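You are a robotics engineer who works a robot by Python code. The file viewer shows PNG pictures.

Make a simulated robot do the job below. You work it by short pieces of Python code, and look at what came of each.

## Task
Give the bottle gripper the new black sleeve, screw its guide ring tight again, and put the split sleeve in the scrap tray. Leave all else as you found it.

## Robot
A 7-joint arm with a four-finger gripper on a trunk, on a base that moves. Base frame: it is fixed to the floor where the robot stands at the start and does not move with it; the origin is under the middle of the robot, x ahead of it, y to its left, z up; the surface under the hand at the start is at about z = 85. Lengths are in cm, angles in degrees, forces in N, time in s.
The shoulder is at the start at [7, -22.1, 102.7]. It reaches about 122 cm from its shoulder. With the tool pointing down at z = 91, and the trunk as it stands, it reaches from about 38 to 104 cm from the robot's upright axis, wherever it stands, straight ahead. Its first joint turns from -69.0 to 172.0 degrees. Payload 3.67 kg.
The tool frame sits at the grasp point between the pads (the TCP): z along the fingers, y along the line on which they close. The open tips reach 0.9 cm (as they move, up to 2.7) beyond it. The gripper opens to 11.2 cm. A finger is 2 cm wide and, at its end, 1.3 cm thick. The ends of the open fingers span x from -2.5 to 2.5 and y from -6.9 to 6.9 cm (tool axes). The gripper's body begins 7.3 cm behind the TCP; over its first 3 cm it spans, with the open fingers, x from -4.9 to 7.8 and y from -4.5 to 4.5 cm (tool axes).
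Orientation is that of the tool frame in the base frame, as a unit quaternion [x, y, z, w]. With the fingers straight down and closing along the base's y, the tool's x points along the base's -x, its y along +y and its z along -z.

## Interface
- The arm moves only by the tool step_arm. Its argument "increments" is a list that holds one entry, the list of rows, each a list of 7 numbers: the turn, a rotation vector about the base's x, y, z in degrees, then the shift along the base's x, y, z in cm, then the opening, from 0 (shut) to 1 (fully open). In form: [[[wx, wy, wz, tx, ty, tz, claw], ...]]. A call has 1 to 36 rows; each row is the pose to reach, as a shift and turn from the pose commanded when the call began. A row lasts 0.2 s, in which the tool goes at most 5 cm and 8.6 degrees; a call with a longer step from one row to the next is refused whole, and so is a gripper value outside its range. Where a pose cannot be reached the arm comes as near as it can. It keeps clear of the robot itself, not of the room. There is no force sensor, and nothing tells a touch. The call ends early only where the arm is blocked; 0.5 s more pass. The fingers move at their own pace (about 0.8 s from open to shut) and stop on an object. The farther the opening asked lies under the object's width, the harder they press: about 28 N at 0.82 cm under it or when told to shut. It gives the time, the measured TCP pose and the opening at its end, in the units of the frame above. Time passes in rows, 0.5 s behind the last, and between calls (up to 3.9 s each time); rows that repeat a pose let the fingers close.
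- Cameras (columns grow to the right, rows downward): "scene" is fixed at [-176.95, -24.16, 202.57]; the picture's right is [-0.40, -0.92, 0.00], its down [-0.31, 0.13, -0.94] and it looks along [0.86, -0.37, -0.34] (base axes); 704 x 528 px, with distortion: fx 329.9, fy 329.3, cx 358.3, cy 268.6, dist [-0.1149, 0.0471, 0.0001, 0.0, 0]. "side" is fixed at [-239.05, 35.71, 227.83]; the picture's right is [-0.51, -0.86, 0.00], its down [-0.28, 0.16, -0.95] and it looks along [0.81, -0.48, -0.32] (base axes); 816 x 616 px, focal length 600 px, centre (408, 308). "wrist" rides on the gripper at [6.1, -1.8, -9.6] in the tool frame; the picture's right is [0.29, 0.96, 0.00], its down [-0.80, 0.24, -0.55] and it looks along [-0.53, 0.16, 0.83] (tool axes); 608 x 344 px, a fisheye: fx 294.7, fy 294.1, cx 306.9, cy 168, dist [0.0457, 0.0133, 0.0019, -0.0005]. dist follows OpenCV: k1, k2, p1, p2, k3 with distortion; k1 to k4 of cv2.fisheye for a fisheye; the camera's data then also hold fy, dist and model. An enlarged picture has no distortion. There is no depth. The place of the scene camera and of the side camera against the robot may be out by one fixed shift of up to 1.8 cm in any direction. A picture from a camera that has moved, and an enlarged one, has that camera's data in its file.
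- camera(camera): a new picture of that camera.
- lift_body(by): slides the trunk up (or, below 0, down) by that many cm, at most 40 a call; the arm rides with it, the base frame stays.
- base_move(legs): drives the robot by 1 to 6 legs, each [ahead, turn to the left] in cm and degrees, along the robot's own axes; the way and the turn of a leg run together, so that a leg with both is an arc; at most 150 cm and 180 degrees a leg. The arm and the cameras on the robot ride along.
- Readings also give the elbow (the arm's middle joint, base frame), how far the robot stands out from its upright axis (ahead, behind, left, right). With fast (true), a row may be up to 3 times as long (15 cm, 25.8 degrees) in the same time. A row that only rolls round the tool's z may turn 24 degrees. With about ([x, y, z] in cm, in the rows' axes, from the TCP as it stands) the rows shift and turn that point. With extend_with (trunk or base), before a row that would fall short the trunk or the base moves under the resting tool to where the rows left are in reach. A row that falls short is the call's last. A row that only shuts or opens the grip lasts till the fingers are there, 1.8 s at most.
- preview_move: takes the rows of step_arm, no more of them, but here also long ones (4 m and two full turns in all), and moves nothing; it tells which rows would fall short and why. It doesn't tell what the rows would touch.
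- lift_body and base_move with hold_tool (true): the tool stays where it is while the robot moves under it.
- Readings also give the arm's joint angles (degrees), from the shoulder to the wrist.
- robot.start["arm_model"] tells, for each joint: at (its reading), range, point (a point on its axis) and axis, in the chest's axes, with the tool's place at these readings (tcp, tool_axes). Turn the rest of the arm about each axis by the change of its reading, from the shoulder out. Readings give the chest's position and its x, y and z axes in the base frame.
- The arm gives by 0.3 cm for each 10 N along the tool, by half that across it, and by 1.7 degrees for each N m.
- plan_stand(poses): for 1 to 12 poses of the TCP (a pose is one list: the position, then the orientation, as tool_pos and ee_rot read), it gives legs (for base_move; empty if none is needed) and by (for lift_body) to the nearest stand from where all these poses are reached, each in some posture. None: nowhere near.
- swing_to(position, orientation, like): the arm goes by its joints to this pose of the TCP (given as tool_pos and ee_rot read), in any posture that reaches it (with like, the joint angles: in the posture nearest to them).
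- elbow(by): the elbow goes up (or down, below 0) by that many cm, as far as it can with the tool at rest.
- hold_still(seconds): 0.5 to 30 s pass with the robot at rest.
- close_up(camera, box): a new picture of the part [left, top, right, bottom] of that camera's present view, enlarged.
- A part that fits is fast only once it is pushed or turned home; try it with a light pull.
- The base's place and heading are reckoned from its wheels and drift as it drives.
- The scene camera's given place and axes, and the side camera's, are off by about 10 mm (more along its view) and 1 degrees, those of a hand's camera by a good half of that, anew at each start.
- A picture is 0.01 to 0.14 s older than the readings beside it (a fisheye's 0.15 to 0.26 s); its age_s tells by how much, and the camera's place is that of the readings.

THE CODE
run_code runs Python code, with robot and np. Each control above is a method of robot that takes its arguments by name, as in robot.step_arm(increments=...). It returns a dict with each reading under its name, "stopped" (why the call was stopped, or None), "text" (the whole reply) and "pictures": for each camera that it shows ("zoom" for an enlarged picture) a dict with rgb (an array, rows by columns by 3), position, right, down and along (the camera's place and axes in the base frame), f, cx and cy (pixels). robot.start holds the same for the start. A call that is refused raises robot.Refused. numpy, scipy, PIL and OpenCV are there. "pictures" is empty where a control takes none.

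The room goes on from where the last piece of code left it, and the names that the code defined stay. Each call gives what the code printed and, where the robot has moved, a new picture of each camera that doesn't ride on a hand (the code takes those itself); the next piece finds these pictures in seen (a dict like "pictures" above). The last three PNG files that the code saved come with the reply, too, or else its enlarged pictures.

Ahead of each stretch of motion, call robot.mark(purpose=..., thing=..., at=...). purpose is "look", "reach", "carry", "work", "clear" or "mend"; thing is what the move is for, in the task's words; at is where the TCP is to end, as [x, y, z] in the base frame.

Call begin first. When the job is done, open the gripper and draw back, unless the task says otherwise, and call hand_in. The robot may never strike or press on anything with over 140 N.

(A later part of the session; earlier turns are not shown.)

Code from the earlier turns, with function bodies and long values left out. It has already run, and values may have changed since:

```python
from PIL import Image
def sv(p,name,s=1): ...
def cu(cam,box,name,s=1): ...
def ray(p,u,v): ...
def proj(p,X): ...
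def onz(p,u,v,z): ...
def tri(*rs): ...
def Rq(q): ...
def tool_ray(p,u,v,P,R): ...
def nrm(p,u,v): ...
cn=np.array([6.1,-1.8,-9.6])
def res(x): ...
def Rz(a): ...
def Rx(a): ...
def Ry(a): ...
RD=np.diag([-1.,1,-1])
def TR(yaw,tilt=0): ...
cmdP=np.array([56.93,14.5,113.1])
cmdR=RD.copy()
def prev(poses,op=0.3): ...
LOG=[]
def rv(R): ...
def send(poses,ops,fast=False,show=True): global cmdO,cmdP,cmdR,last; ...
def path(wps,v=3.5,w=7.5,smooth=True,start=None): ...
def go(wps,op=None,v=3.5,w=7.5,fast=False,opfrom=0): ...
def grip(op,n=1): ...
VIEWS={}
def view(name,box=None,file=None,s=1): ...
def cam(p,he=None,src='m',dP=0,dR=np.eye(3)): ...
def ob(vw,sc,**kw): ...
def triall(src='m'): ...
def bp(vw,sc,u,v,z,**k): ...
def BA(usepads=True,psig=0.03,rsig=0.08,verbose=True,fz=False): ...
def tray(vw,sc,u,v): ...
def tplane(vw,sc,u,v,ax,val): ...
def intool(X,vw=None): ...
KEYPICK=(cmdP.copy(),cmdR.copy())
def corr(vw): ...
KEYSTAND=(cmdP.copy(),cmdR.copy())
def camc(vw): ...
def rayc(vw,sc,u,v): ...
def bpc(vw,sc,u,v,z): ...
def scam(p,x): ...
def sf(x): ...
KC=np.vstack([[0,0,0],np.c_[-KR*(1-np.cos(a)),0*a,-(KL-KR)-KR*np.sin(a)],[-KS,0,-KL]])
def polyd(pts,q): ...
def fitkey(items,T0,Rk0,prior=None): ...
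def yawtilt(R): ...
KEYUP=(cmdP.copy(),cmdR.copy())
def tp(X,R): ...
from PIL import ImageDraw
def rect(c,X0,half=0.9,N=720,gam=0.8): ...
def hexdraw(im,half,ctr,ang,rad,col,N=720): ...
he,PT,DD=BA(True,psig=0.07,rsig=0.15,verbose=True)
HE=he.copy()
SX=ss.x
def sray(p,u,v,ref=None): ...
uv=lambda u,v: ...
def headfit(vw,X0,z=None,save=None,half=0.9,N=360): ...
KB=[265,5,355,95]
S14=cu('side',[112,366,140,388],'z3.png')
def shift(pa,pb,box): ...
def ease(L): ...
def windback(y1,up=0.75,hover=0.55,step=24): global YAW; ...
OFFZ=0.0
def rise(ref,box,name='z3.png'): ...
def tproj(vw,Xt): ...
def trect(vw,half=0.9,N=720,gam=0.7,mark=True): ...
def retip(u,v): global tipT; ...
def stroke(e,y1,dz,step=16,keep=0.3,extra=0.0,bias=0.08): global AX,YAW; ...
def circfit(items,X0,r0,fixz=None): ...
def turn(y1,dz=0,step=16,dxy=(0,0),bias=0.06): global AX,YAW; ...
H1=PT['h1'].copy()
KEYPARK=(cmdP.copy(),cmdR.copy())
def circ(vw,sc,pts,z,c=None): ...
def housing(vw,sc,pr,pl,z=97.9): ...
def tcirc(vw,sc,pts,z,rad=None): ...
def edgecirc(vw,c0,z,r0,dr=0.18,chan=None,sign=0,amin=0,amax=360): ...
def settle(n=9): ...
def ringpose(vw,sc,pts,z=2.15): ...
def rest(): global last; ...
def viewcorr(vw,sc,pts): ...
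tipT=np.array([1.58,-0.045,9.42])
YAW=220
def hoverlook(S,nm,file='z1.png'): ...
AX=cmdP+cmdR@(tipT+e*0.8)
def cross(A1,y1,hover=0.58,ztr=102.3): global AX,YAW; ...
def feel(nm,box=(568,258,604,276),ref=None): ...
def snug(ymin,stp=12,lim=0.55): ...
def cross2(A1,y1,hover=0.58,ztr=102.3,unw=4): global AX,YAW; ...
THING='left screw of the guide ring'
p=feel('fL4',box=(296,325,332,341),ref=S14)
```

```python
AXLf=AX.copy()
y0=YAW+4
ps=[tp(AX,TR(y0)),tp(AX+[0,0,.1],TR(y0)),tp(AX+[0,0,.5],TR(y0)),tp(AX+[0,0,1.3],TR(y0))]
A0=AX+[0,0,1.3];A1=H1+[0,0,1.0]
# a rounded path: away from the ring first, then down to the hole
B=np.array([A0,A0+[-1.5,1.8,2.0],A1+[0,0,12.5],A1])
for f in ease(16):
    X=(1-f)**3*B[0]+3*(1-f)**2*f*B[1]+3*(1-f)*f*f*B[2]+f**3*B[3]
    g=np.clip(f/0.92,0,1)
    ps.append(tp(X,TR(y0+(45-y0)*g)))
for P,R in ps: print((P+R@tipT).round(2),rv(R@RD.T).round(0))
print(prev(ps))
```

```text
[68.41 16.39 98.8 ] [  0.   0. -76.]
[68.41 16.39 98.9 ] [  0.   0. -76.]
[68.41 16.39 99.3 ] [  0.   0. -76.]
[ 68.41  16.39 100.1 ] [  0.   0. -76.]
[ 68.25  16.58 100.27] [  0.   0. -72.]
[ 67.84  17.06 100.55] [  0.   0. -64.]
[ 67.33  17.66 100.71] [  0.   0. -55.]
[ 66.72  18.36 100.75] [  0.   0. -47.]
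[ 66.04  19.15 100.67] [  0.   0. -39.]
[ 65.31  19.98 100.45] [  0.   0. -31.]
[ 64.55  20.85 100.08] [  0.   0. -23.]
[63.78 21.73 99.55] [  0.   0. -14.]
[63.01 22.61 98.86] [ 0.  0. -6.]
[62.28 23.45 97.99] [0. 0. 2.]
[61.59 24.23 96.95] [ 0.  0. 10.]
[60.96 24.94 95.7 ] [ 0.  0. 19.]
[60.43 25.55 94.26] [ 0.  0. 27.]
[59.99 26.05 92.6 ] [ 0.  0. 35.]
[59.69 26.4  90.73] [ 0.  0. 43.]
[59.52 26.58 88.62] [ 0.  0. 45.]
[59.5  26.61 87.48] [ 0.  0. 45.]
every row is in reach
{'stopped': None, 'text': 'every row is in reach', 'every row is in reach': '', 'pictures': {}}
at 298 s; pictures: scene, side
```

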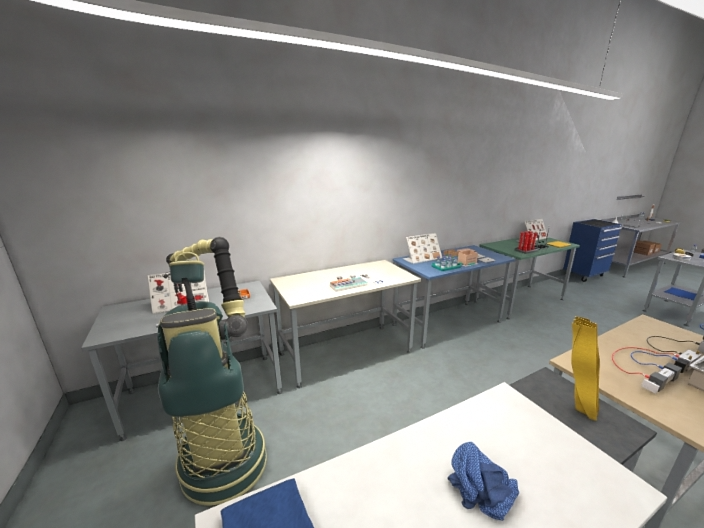

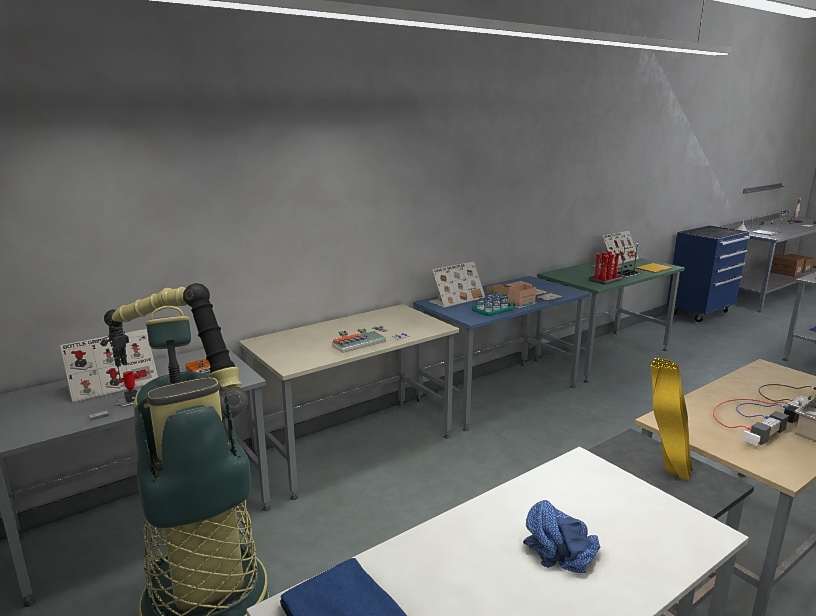

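```python
robot.mark(purpose='carry',thing='hex key',at=[float(a) for a in ps[-1][0]])
r=send(ps,[0]*len(ps),True);YAW=45
rest();view('pk2',KB)
im=trect('pk2',half=1.6,N=720)
t=intool(H1,'pk2');o=cn+HE[:3];t2=o+(t-o)*(tipT[2]-o[2])/(t[2]-o[2]);print(t,t2,tipT)
dr=ImageDraw.Draw(im)
def mk(t,col):
    t2=o+(t-o)*(tipT[2]-o[2])/(t[2]-o[2]);u=360+(t2[1]-tipT[1])/1.6*360;v=360-(t2[0]-tipT[0])/1.6*360;dr.ellipse([u-2,v-2,u+2,v+2],fill=col)
for a in np.arange(0,360,20): mk(t+0.4*np.array([np.cos(np.radians(a)),np.sin(np.radians(a)),0]),(255,0,0))
for a in np.arange(0,360,20): mk(np.array([tipT[0],tipT[1],t[2]])+0.4*np.array([np.cos(np.radians(a)),np.sin(np.radians(a)),0]),(0,0,255))
im.save('z1.png')
p=cu('side',[80,380,120,422],'z2.png')
view('pk2w',None,'z3.png',2)
```

```text
t 302.9 n 21 P [60.58, 27.83, 97.0] eP [0.033 0.121 0.1  ] eR [-0.11 -0.04 -0.18] op 0.51 q [126.5, -1.7, 68.9, 91.6, -51.8, -71.2, 34.9] stop None
rest t 303.4 [60.59, 27.84, 96.97] [-0.11 -0.04 -0.18]
[ 1.635 -0.089 10.491] [ 1.845 -0.144  9.42 ] [ 1.52 -0.04  9.42]
at 303 s; pictures: scene, side, z1.png, z2.png, z3.png
```

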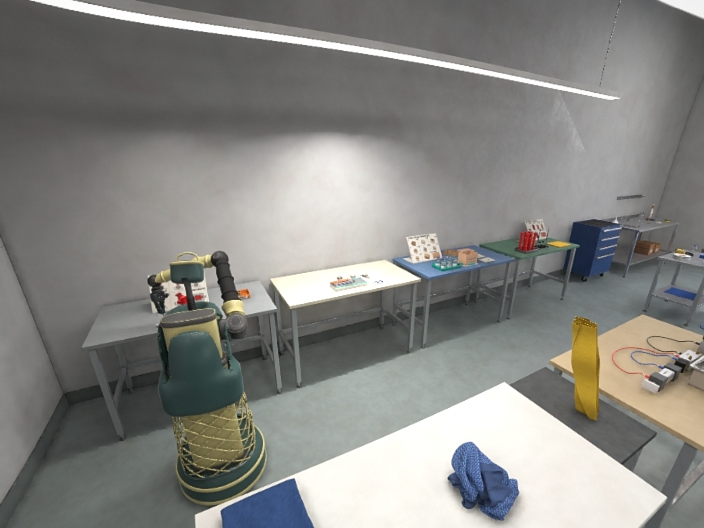

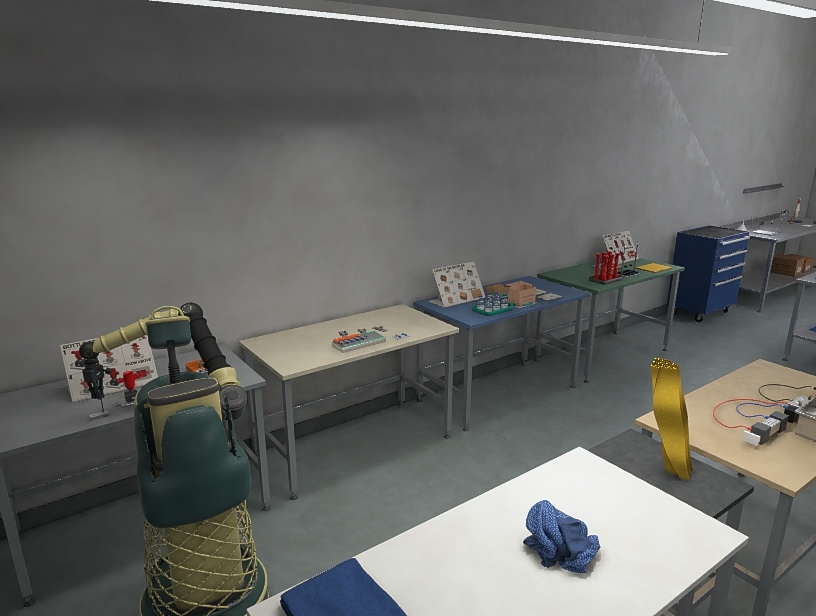

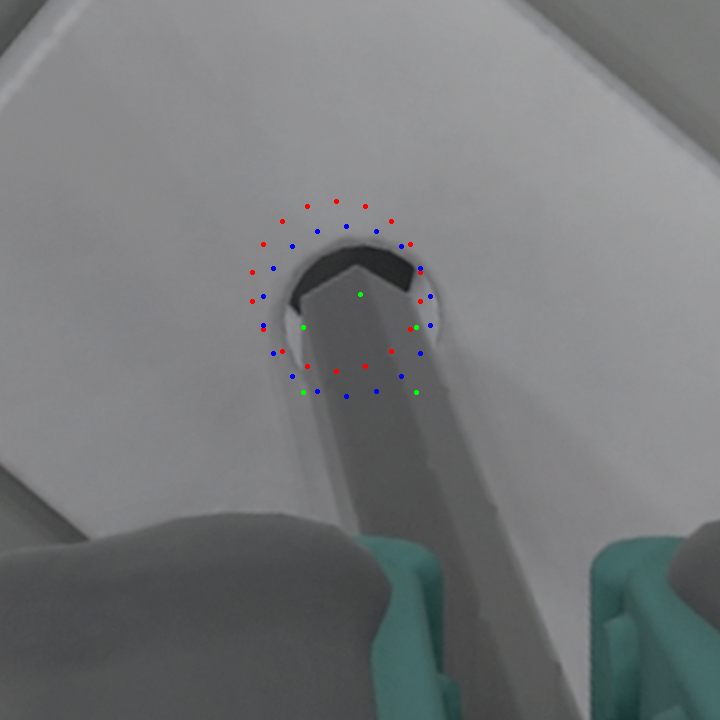

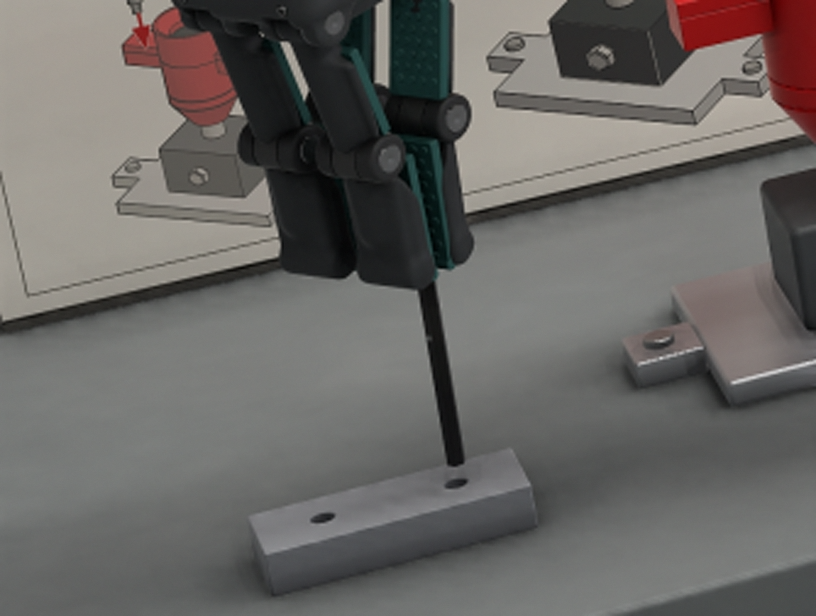

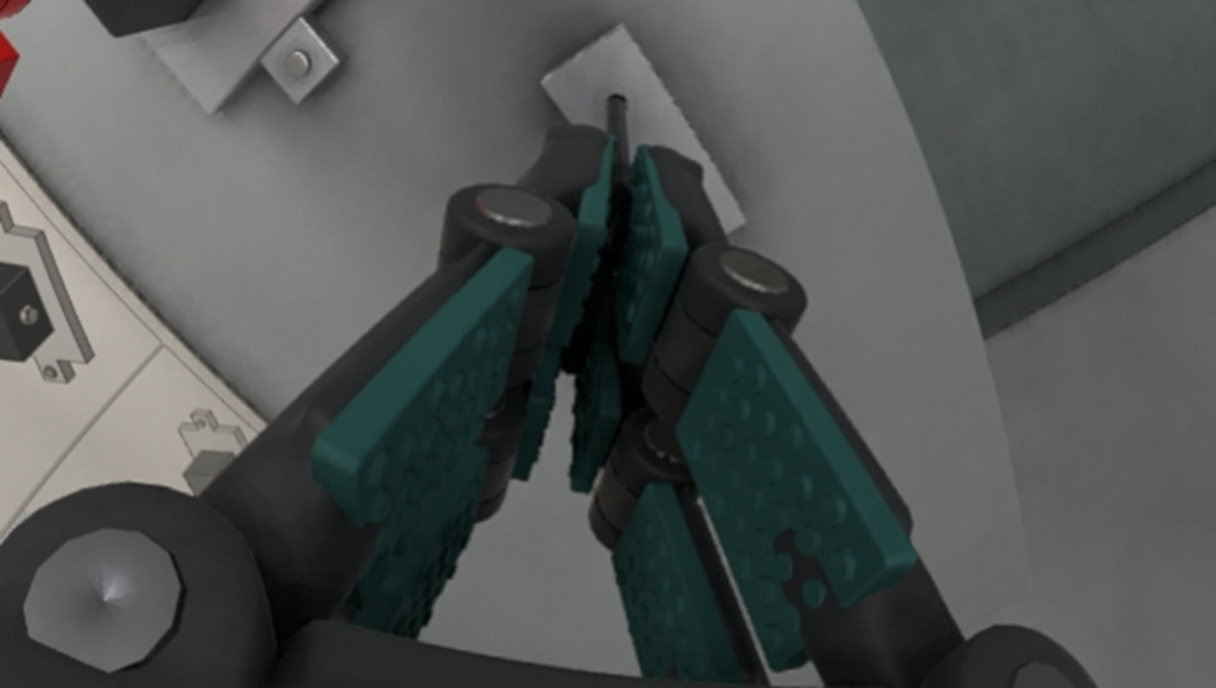

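```python
tipT=tipT+[0.133,-0.013,0]
ew=cmdR@np.array([-0.16,0.072,0]);P0=cmdP.copy();R=cmdR.copy()
ps=[(P0+ew+[0,0,-.35],R),(P0+ew+[0,0,-.8],R),(P0+ew+[0,0,-1.3],R),(P0+ew+[0,0,-1.9],R),(P0+ew+[0,0,-2.25],R)]
robot.mark(purpose='carry',thing='hex key',at=[float(a) for a in ps[-1][0]])
r=send(ps,[0]*len(ps))
view('pk3',KB);trect('pk3',half=1.6,N=720).save('z1.png')
p=cu('side',[80,380,120,422],'z2.png')
```

```text
t 304.6 n 5 P [60.62, 27.89, 94.7] eP [0.01  0.017 0.05 ] eR [-0.15  0.06 -0.18] op 0.51 q [125.7, -2.5, 67.5, 92.2, -52.4, -69.3, 35.3] stop None
at 305 s; pictures: scene, side, z1.png, z2.png
```

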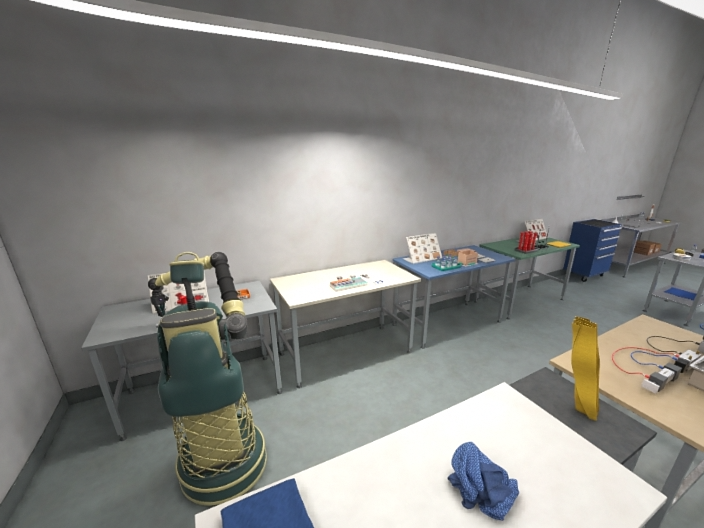

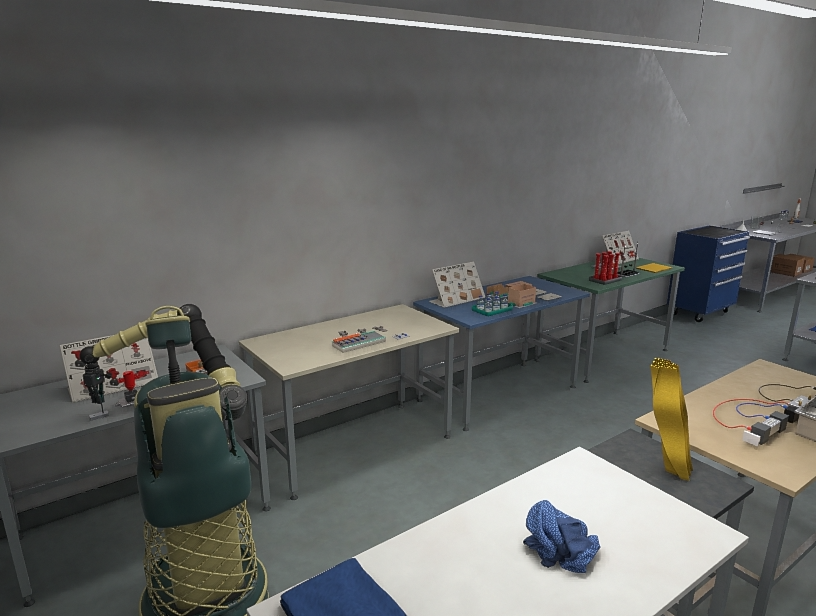

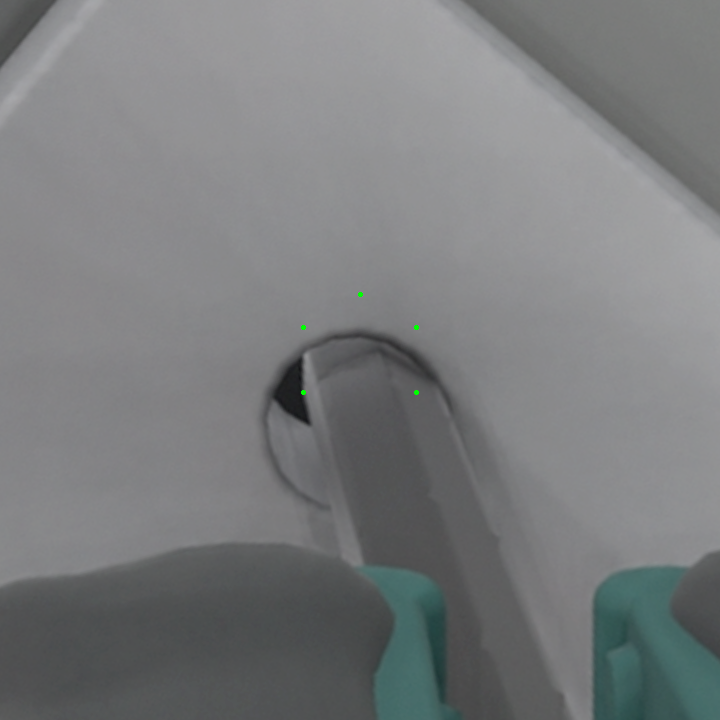

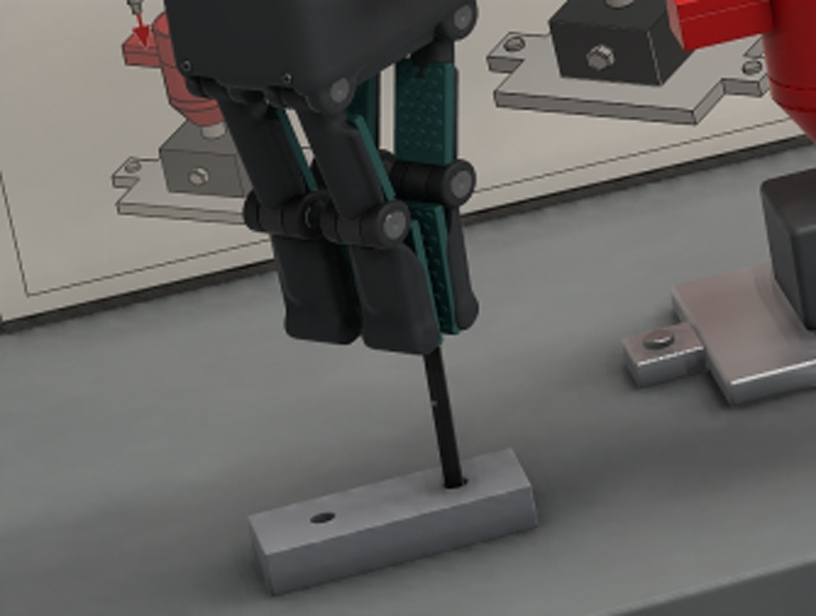

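```python
Ps,Rs=KEYSTAND
Lk=Ps-4.6*Rs[:,2]+0.9*Rs[:,0]
P0=cmdP.copy()
w=[(P0+[0,0,3.9],TR(45),2.0),(P0+[-1.2,0.9,4.6],TR(20,-5)),(np.array([56.8,30.0,98.2]),TR(-22,-19)),(Lk,Rs)]
ps=path(w,3.0,8)
# clearance check against the leaning key
def keypts(lean=8.5,az=45):
    u=np.array([np.cos(np.radians(az)),np.sin(np.radians(az)),0]);s=np.array([.707,.707,0])
    a=np.array([0,0,1.])*np.cos(np.radians(lean))+u*np.sin(np.radians(lean));b=s-a*(s@a);b/=np.linalg.norm(b)
    T=np.array([59.5,26.6,85.0])-u*0.1
    return np.array([T+a*t for t in np.linspace(0,9.4,30)]+[T+a*9.4+b*t for t in np.linspace(0,3.4,10)])
def clr(P,R,K,half=1.7):
    k=(K-P)@R;d=[]
    for sg in(-1,1):
        lo=np.array([-2.5,half if sg>0 else -half-1.6,-4]);hi=np.array([2.5,half+1.6 if sg>0 else -half,2.7])
        d.append(np.linalg.norm(np.maximum(0,np.maximum(lo-k,k-hi)),axis=1).min())
    return min(d)-0.29
for P,R in ps: print(P.round(2),rv(R@RD.T).round(0),[round(clr(P,R,keypts(8.5,az)),2) for az in(45,0,90)])
prev(ps)
```

```text
[60.61 27.87 95.62] [ 0.  0. 45.] [np.float64(1.29), np.float64(0.38), np.float64(0.61)]
[60.61 27.87 97.58] [ 0.  0. 45.] [np.float64(1.4), np.float64(0.6), np.float64(0.79)]
[60.42 28.01 98.66] [ 0. -1. 41.] [np.float64(1.84), np.float64(1.42), np.float64(1.74)]
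[60.05 28.29 98.88] [ 0. -2. 33.] [np.float64(1.78), np.float64(1.58), np.float64(2.21)]
[59.68 28.57 99.09] [ 1. -4. 26.] [np.float64(1.86), np.float64(1.81), np.float64(2.08)]
[59.29 28.83 99.2 ] [ 1. -6. 18.] [np.float64(1.96), np.float64(1.97), np.float64(2.01)]
[58.82 29.05 99.01] [-0. -8. 11.] [np.float64(1.89), np.float64(1.93), np.float64(1.83)]
[58.36 29.27 98.83] [ -1. -11.   3.] [np.float64(1.86), np.float64(1.94), np.float64(1.72)]
[57.89 29.49 98.64] [ -2. -13.  -4.] [np.float64(1.88), np.float64(2.0), np.float64(1.69)]
[57.43 29.7  98.45] [ -3. -16. -12.] [np.float64(1.96), np.float64(2.12), np.float64(1.73)]
[56.96 29.92 98.27] [ -3. -18. -19.] [np.float64(2.13), np.float64(2.36), np.float64(1.84)]
[56.49 30.16 97.53] [ -5. -20. -26.] [np.float64(2.11), np.float64(2.43), np.float64(1.66)]
[56.01 30.41 96.5 ] [ -7. -23. -33.] [np.float64(2.05), np.float64(2.79), np.float64(1.26)]
[55.53 30.65 95.46] [-10. -25. -41.] [np.float64(2.05), np.float64(2.95), np.float64(1.15)]
[55.3  30.77 94.96] [-11. -27. -44.] [np.float64(2.17), np.float64(3.06), np.float64(1.3)]
every row is in reach
at 305 s; pictures: scene, side
```

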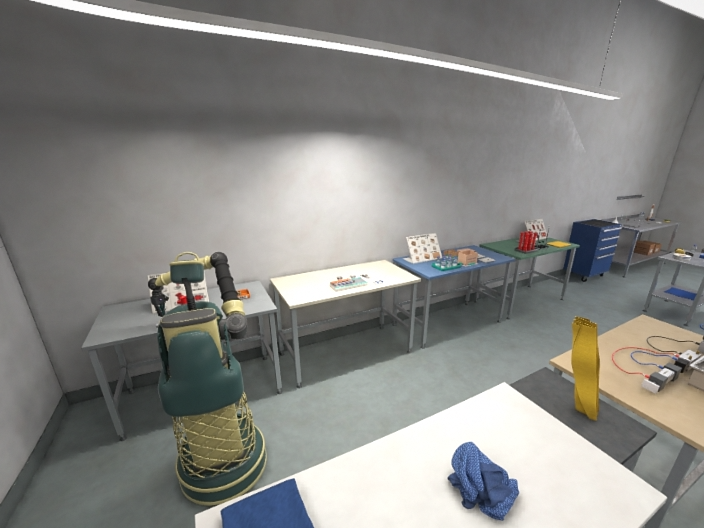

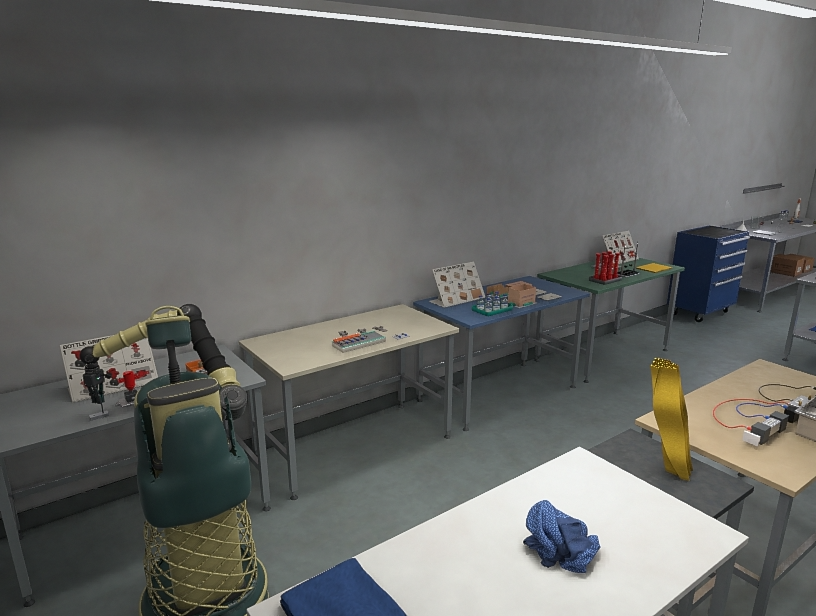

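```python
robot.mark(purpose='clear',thing='hex key',at=[float(a) for a in cmdP])
grip(0.3)
robot.mark(purpose='reach',thing='hex key',at=[float(a) for a in Lk])
r=send(ps,[0.3]*len(ps))
rest()
view('ks1',None,'z1.png',2)
pS=cu('side',[80,380,120,422],'z2.png')
print(KC,SX)
```

```text
t 305.2 n 1 P [60.58, 27.75, 94.59] eP [-0.03  -0.123 -0.06 ] eR [-0.11 -0.04 -0.18] op 3.4 q [125.7, -2.4, 67.5, 92.4, -52.5, -69.2, 35.4] stop None
t 309.6 n 15 P [55.29, 30.71, 94.9] eP [-0.007 -0.065 -0.057] eR [-0.01 -0.04  0.28] op 3.4 q [131.9, -14.9, 69.1, 93.8, -65.7, -82.9, 140.0] stop None
rest t 310.1 [55.28, 30.76, 94.91] [ 0.01 -0.05  0.18]
[[ 0.     0.     0.   ]
 [-0.     0.    -8.41 ]
 [-0.008  0.    -8.524]
 [-0.032  0.    -8.635]
 [-0.072  0.    -8.742]
 [-0.127  0.    -8.843]
 [-0.195  0.    -8.934]
 [-0.276  0.    -9.015]
 [-0.367  0.    -9.083]
 [-0.468  0.    -9.138]
 [-0.575  0.    -9.178]
 [-0.686  0.    -9.202]
 [-0.8    0.    -9.21 ]
 [-3.3    0.    -9.21 ]] [-0.525 -0.004 -0.552 -0.349  0.738  0.156]
at 310 s; pictures: scene, side, z1.png, z2.png
```

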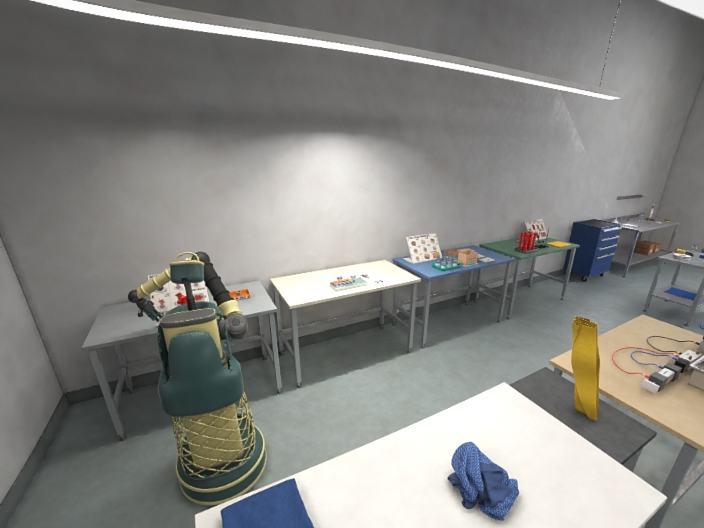

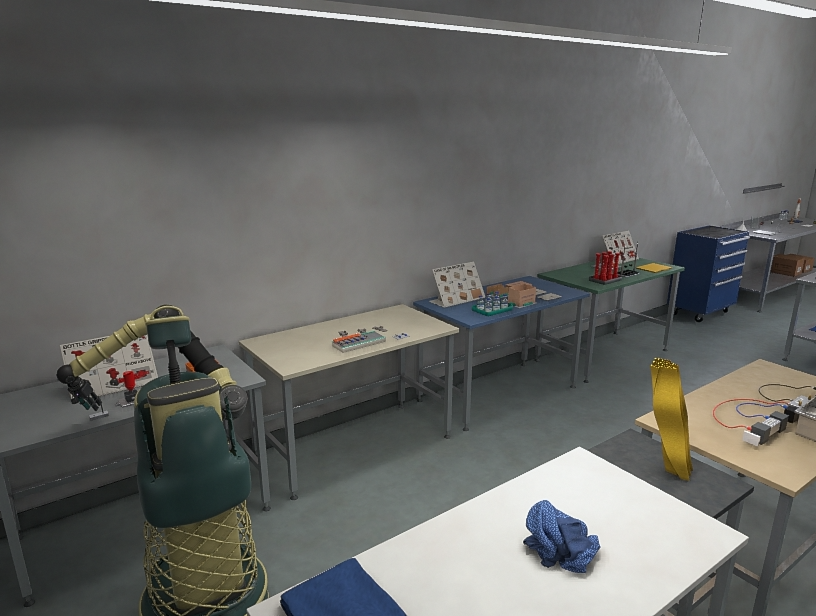

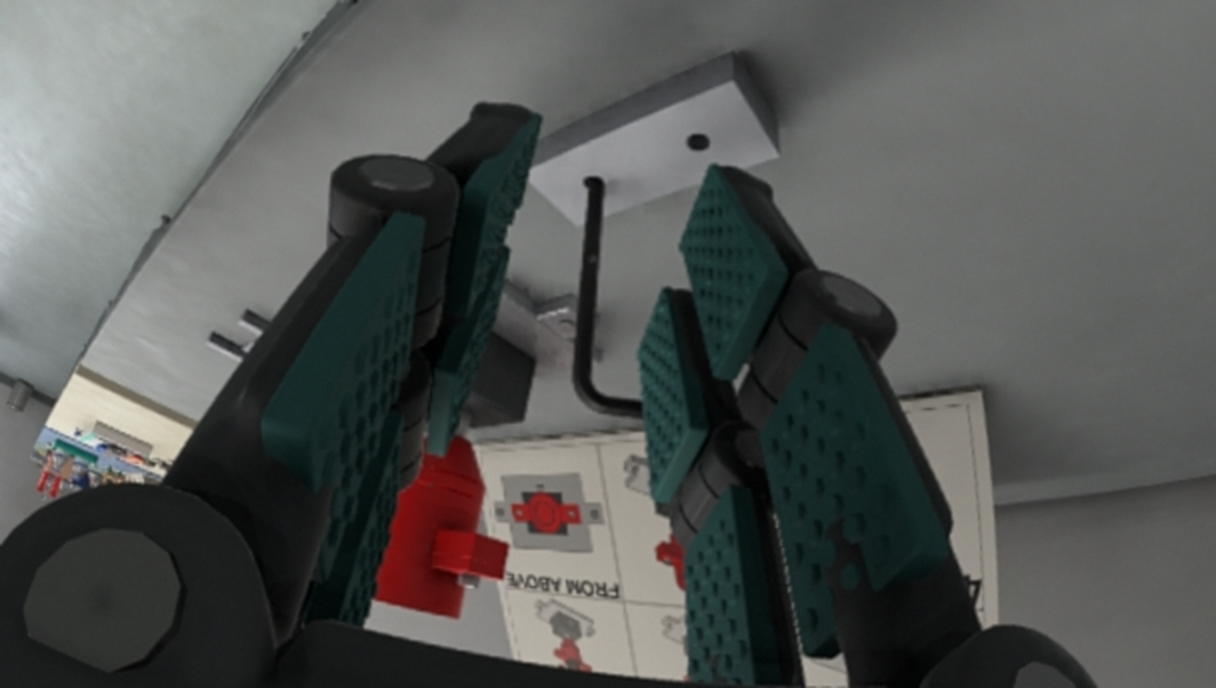

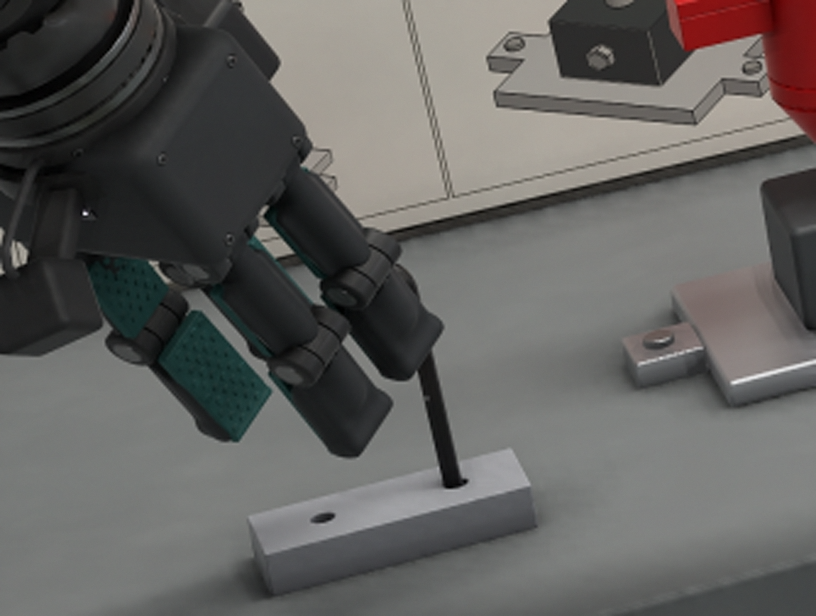

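```python
p=view('ks1z',[230,70,380,225],None)
im=Image.fromarray((255*(p['rgb']/255.)**.6).astype('u1'));print(im.size)
sc=2;im=im.resize((im.size[0]*sc,im.size[1]*sc),Image.BICUBIC);im.save('z1.png')
p2=robot.close_up(camera='side',box=[92,395,110,417])['pictures']['zoom']
Image.fromarray((255*(p2['rgb']/255.)**.6).astype('u1')).save('z2.png');print(p2['rgb'].shape)
print({k:v.round(2) for k,v in PT.items()})
```

```text
(608, 608)
(616, 816, 3)
{'pc1': array([64.98,  6.09, 85.83]), 'pc2': array([63.92, 17.88, 85.72]), 'boltL': array([68.1 , 19.54, 86.17]), 'sR': array([69.02,  8.44, 99.2 ]), 'sL': array([68.39, 16.41, 99.15]), 'eL1': array([67.23, 17.36, 98.53]), 'eL2': array([69.38, 17.57, 98.53]), 'h1': array([59.5 , 26.61, 86.48]), 'h2': array([59.15, 30.61, 86.44]), 'b1': array([58.13, 24.54, 86.51]), 'b2': array([61.26, 24.8 , 86.49]), 'b3': array([60.54, 32.72, 86.47]), 'slv': array([67.69, 28.43, 89.43]), 'r1a': array([ 61.45, -11.92,  85.89]), 'r1b': array([ 61.31, -11.03,  85.82]), 'r2a': array([60.74, -3.72, 85.96]), 'r2b': array([60.59, -2.85, 85.92]), 'r2c': array([67.61, -3.11, 85.97]), 'r2d': array([67.51, -2.24, 85.88]), 'five': array([62.99, -7.16, 86.54]), 'kend': array([62.53, -2.48, 86.48]), 'cb1': array([63.4 , -3.62, 85.31]), 'cb2': array([64.94, -3.5 , 85.41]), 'boltR': array([69.43,  5.18, 86.21]), 'pc4': array([73.7 ,  6.88, 85.86]), 'tR1': array([68.39,  4.14, 85.87]), 'tR2': array([70.68,  4.34, 85.91]), 'b4': array([57.42, 32.44, 86.44])}
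at 310 s; pictures: z1.png, z2.png
```

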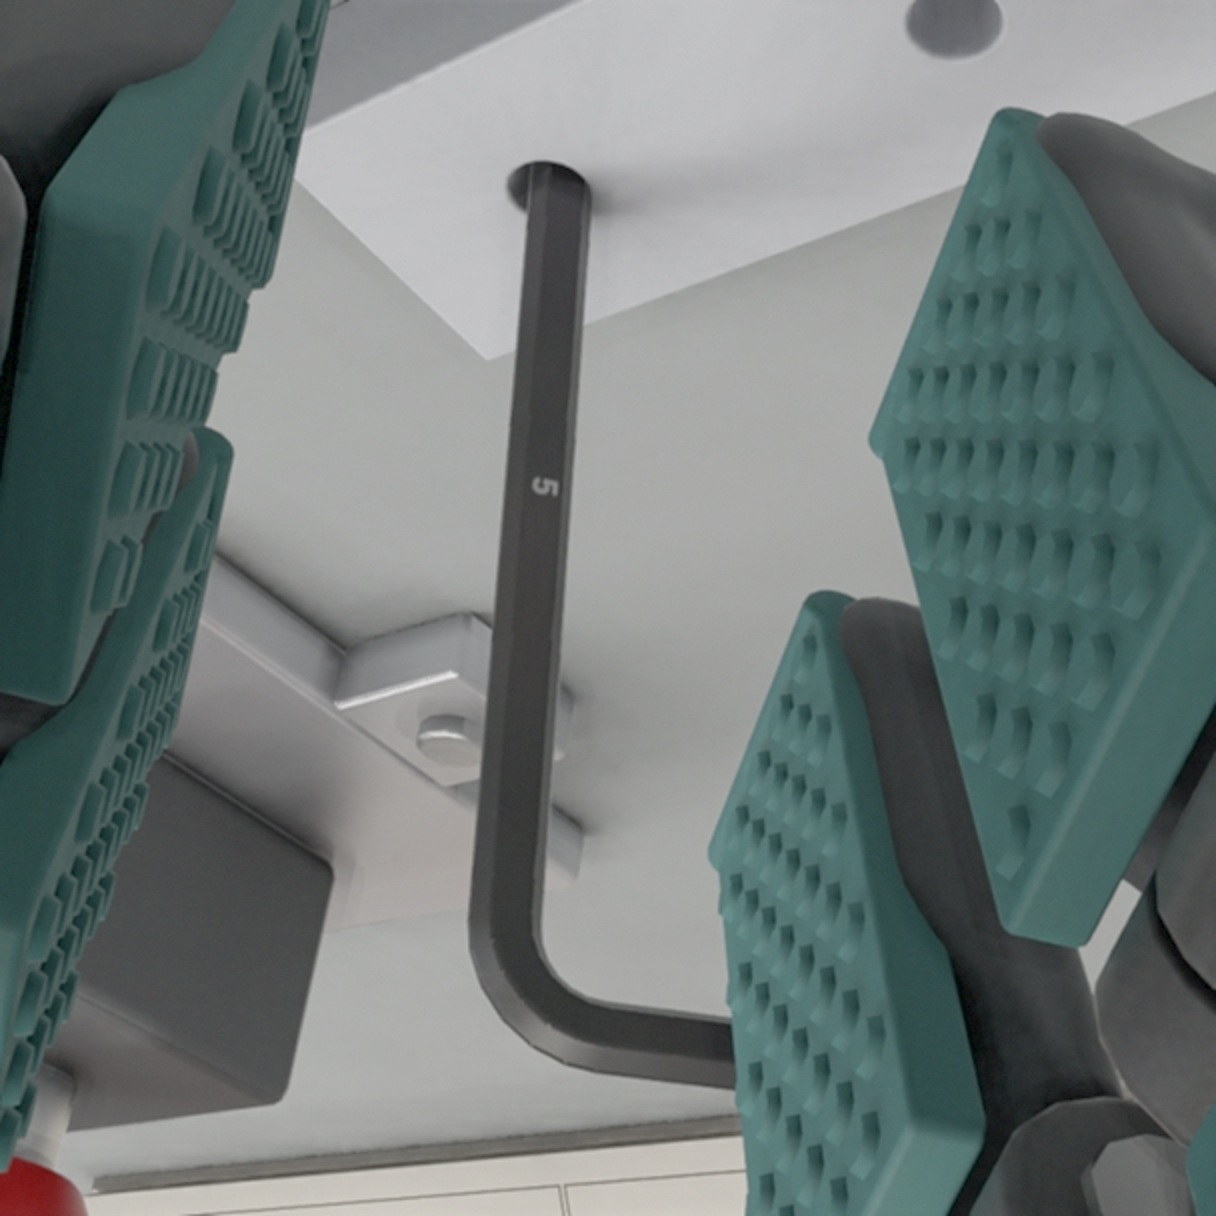

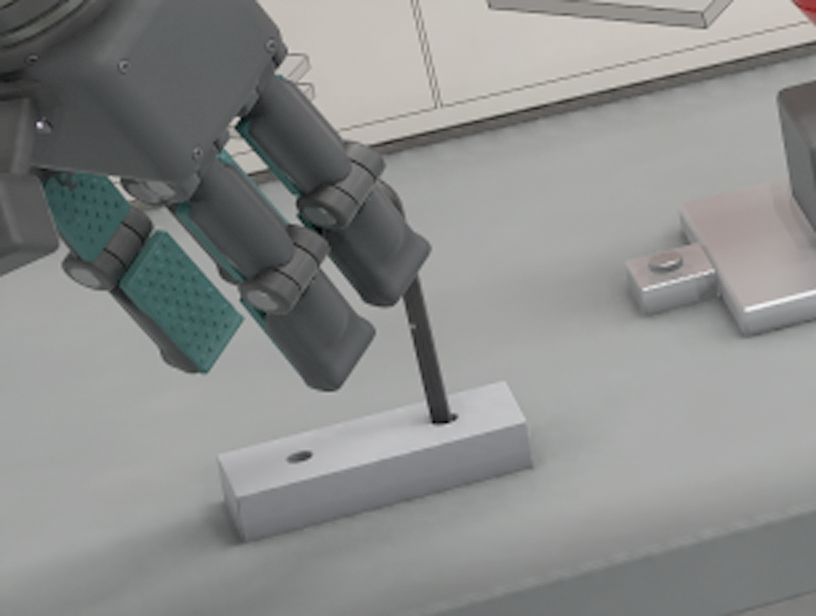

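```python
viewcorr('ks1z',2,{'h1':(549,191),'h2':(954,22),'b2':(488,359),'boltL':(447,743)})
c=camc('ks1z');cs=scam(p2,SX)
print(proj(cs,PT['h1']),proj(cs,PT['h2']))
s_=np.array([.707,.707,0]);zk=-(np.array([0,0,1.])*np.cos(.148)+s_*np.sin(.148));xk=-(s_-zk*(s_@zk));xk/=np.linalg.norm(xk)
Rk0=np.array([xk,np.cross(zk,xk),zk]).T
items=[(c,2,[(558,220),(551,350),(540,487),(528,620),(515,800),(506,910),(524,990),(565,1026),(620,1040),(725,1053)],[]),(cs,1,[(440,415),(428,360),(413,290)],[])]
T,Rk=fitkey(items,np.array([59.4,26.5,85.0]),Rk0,prior=lambda T,Rk:[(T[2]-85.0)*0.5])
print(T,Rk.round(3),'lean',np.degrees(np.arccos(-Rk[2,2])),'az',np.degrees(np.arctan2(-Rk[1,2],-Rk[0,2])),'short az',np.degrees(np.arctan2(-Rk[1,0],-Rk[0,0])))
K=np.array([T+Rk@k for k in KC]);print(((K-Ps)@Rs).round(2))
print('at hole top',T-Rk[:,2]*1.48)
```

```text
corr [-0.054  0.01   0.008 -0.102 -0.043  0.114] [-0.4 -0.1 -0.1 -0.7  0.3  0.4  0.3  0.7]
[444.789 419.747] [299.416 458.057]
res cm [ 0.01 -0.02 -0.01  0.01  0.    0.01 -0.01 -0.01 -0.    0.01 -0.   -0.    0.01 -0.02]
[59.402 26.647 84.955] [[-0.681 -0.724 -0.115]
 [-0.725  0.688 -0.035]
 [ 0.104  0.06  -0.993]] lean 6.898889586617989 az 16.91323708500875 short az 46.820742105094574
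[[ 0.46 -0.02  6.96]
 [-3.88  0.88 -0.18]
 [-3.94  0.9  -0.28]
 [-4.    0.93 -0.37]
 [-4.05  0.98 -0.46]
 [-4.1   1.05 -0.54]
 [-4.14  1.12 -0.61]
 [-4.17  1.21 -0.68]
 [-4.2   1.31 -0.73]
 [-4.22  1.42 -0.77]
 [-4.24  1.53 -0.79]
 [-4.24  1.64 -0.8 ]
 [-4.23  1.76 -0.8 ]
 [-4.04  4.24 -0.61]]
at hole top [59.572 26.699 86.424]
at 310 s; pictures: none, as the robot has not moved
```

```python
zk=np.array([0.465,0,0.885]);zk/=np.linalg.norm(zk);xk=np.array([0,-1.,0]);Rkt=np.array([xk,np.cross(zk,xk),zk]).T
Tt=np.array([0.13,0,6.3])+0.6*zk
Rg=Rk@Rkt.T;Pg=T-Rg@Tt
d=DD[tuple(VIEWS['ks1z']['mP'])]
print(Pg,rv(Rg@Rs.T),'lowest finger corners',[ (Pg+Rg@np.array([2.5,y,2.7])).round(2) for y in(-2.5,2.5)])
ps=path([(Pg-1.5*Rg[:,2]+0.3*Rg[:,0],Rg,1.8),(Pg,Rg,1.0)],2,5)
K=np.array([T+Rk@k for k in KC]);KK=np.concatenate([np.linspace(K[i],K[i+1],10) for i in range(len(K)-1)])
for P,R in ps: print(P.round(2),round(clr(P,R,KK,0.9),2))
prev(ps)
robot.mark(purpose='reach',thing='hex key',at=[float(a) for a in Pg])
r=send(ps,[0.16]*len(ps))
rest()
p=view('ks2z',[230,70,380,260],None)
im=Image.fromarray((255*(p['rgb']/255.)**.6).astype('u1')).resize((1216,1216),Image.BICUBIC)
dr=ImageDraw.Draw(im);c=cam(p)
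for k in KK[::3]:
    u,v=(proj(c,k)+.5)*2;dr.ellipse([u-2,v-2,u+2,v+2],fill=(255,0,0))
im.save('z1.png')
pS=cu('side',[80,380,120,422],'z2.png')
```

```text
[58.082 28.801 91.315] [-1.716  6.829  1.624] lowest finger corners [array([55.28, 27.52, 88.11]), array([58.68, 31.15, 87.58])]
[55.75 30.51 94.46] 2.05
[56.77 29.93 93.36] 1.1
[57.61 29.4  92.36] 0.69
[57.93 28.99 91.64] 0.61
[58.08 28.8  91.32] 0.61
every row is in reach
t 311.7 n 5 P [58.09, 28.9, 91.28] eP [ 0.008  0.099 -0.035] eR [ 0.35 -0.08 -0.15] op 1.83 q [126.5, -13.1, 66.9, 91.7, -65.2, -83.4, 133.6] stop None
rest t 312.2 [58.1, 28.9, 91.28] [ 0.35 -0.08 -0.15]
at 312 s; pictures: scene, side, z1.png, z2.png
```

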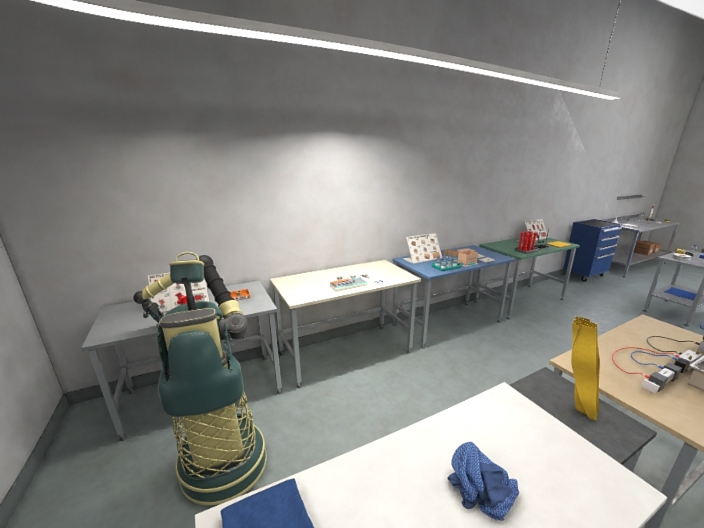

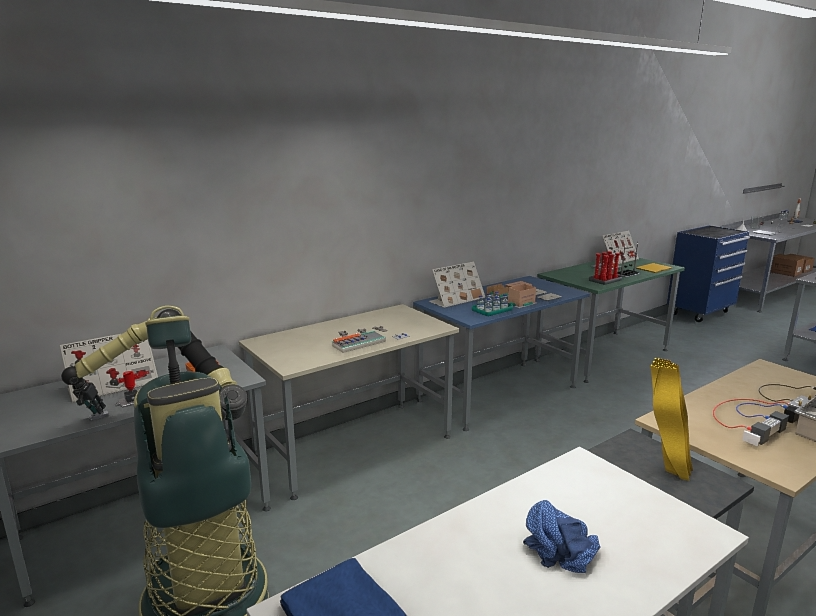

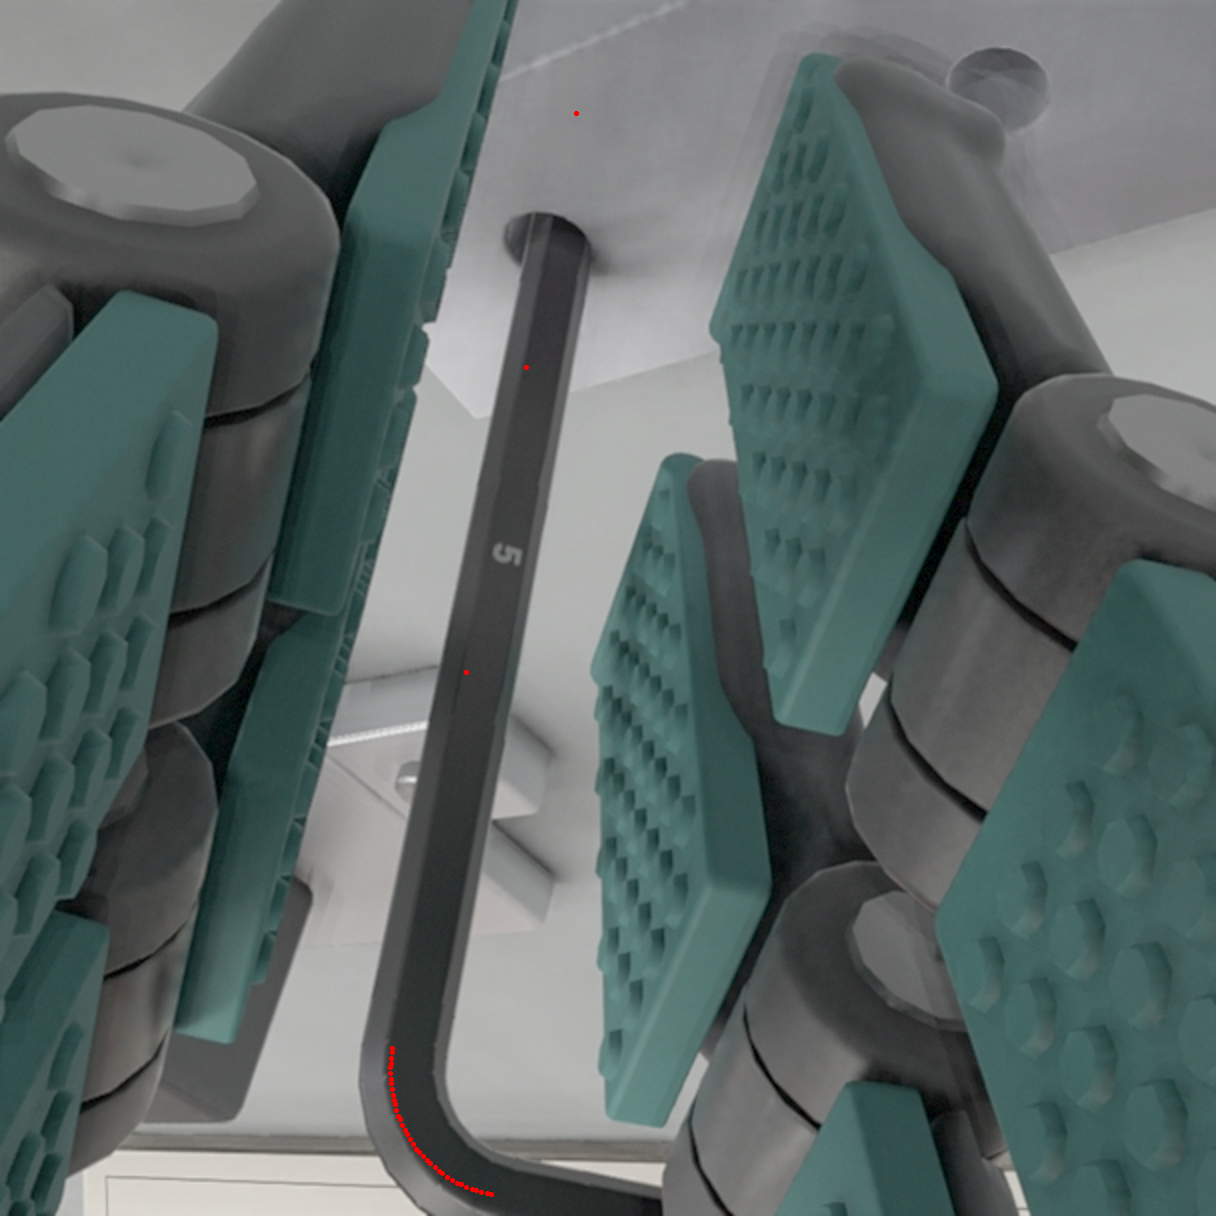

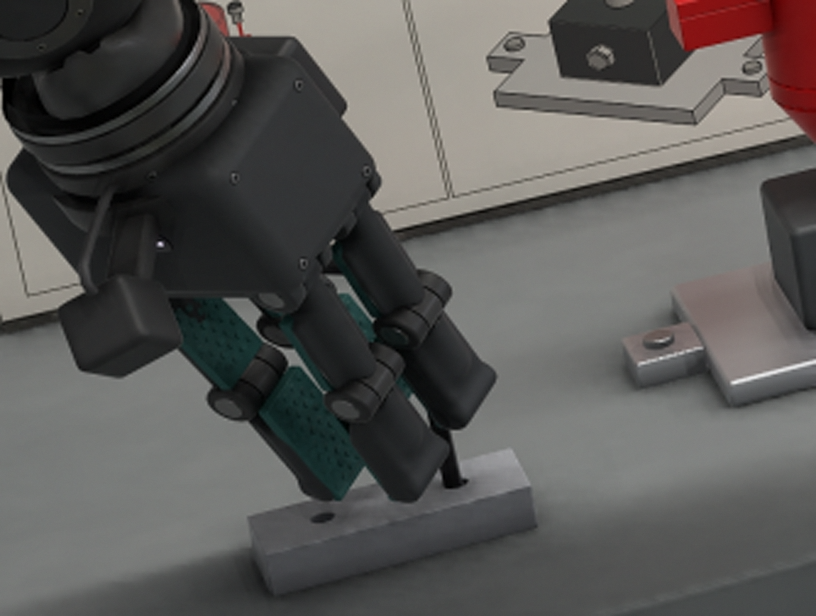

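```python
robot.mark(purpose='reach',thing='hex key',at=[float(a) for a in Pg])
grip(0.0)
up=-Rk[:,2]
Pu=Pg+up*3.0
robot.mark(purpose='carry',thing='hex key',at=[float(a) for a in Pu])
r=send([(Pg+up*a,Rg) for a in (0.5,1.5,2.5,3.0)],[0]*4)
rest()
p=view('ks3z',[230,70,380,260],None)
im=Image.fromarray((255*(p['rgb']/255.)**.6).astype('u1')).resize((1216,1216),Image.BICUBIC)
dr=ImageDraw.Draw(im);c=cam(p)
KT=np.array([Tt+Rkt@k for k in KC]);KT2=np.concatenate([np.linspace(KT[0],KT[1],20),KT[2:-1],np.linspace(KT[-2],KT[-1],8)])
for k in KT2:
    u,v=(proj(c,p['mP']+p['mR']@k)+.5)*2;dr.ellipse([u-2,v-2,u+2,v+2],fill=(255,0,0))
im.save('z1.png')
pS=cu('side',[80,380,120,422],'z2.png')
```

```text
t 312.8 n 1 P [58.11, 28.88, 91.27] eP [ 0.028  0.079 -0.045] eR [ 0.04  0.17 -0.02] op 0.6 q [126.5, -13.2, 66.8, 91.5, -65.0, -83.6, 133.4] stop None
t 314.0 n 4 P [58.4, 28.74, 94.36] eP [-0.026 -0.166  0.067] eR [ 0.    0.04 -0.15] op 0.6 q [128.1, -12.5, 68.1, 90.4, -63.6, -85.3, 131.7] stop None
rest t 314.5 [58.39, 28.75, 94.32] [0.1  0.03 0.02]
at 314 s; pictures: scene, side, z1.png, z2.png
```

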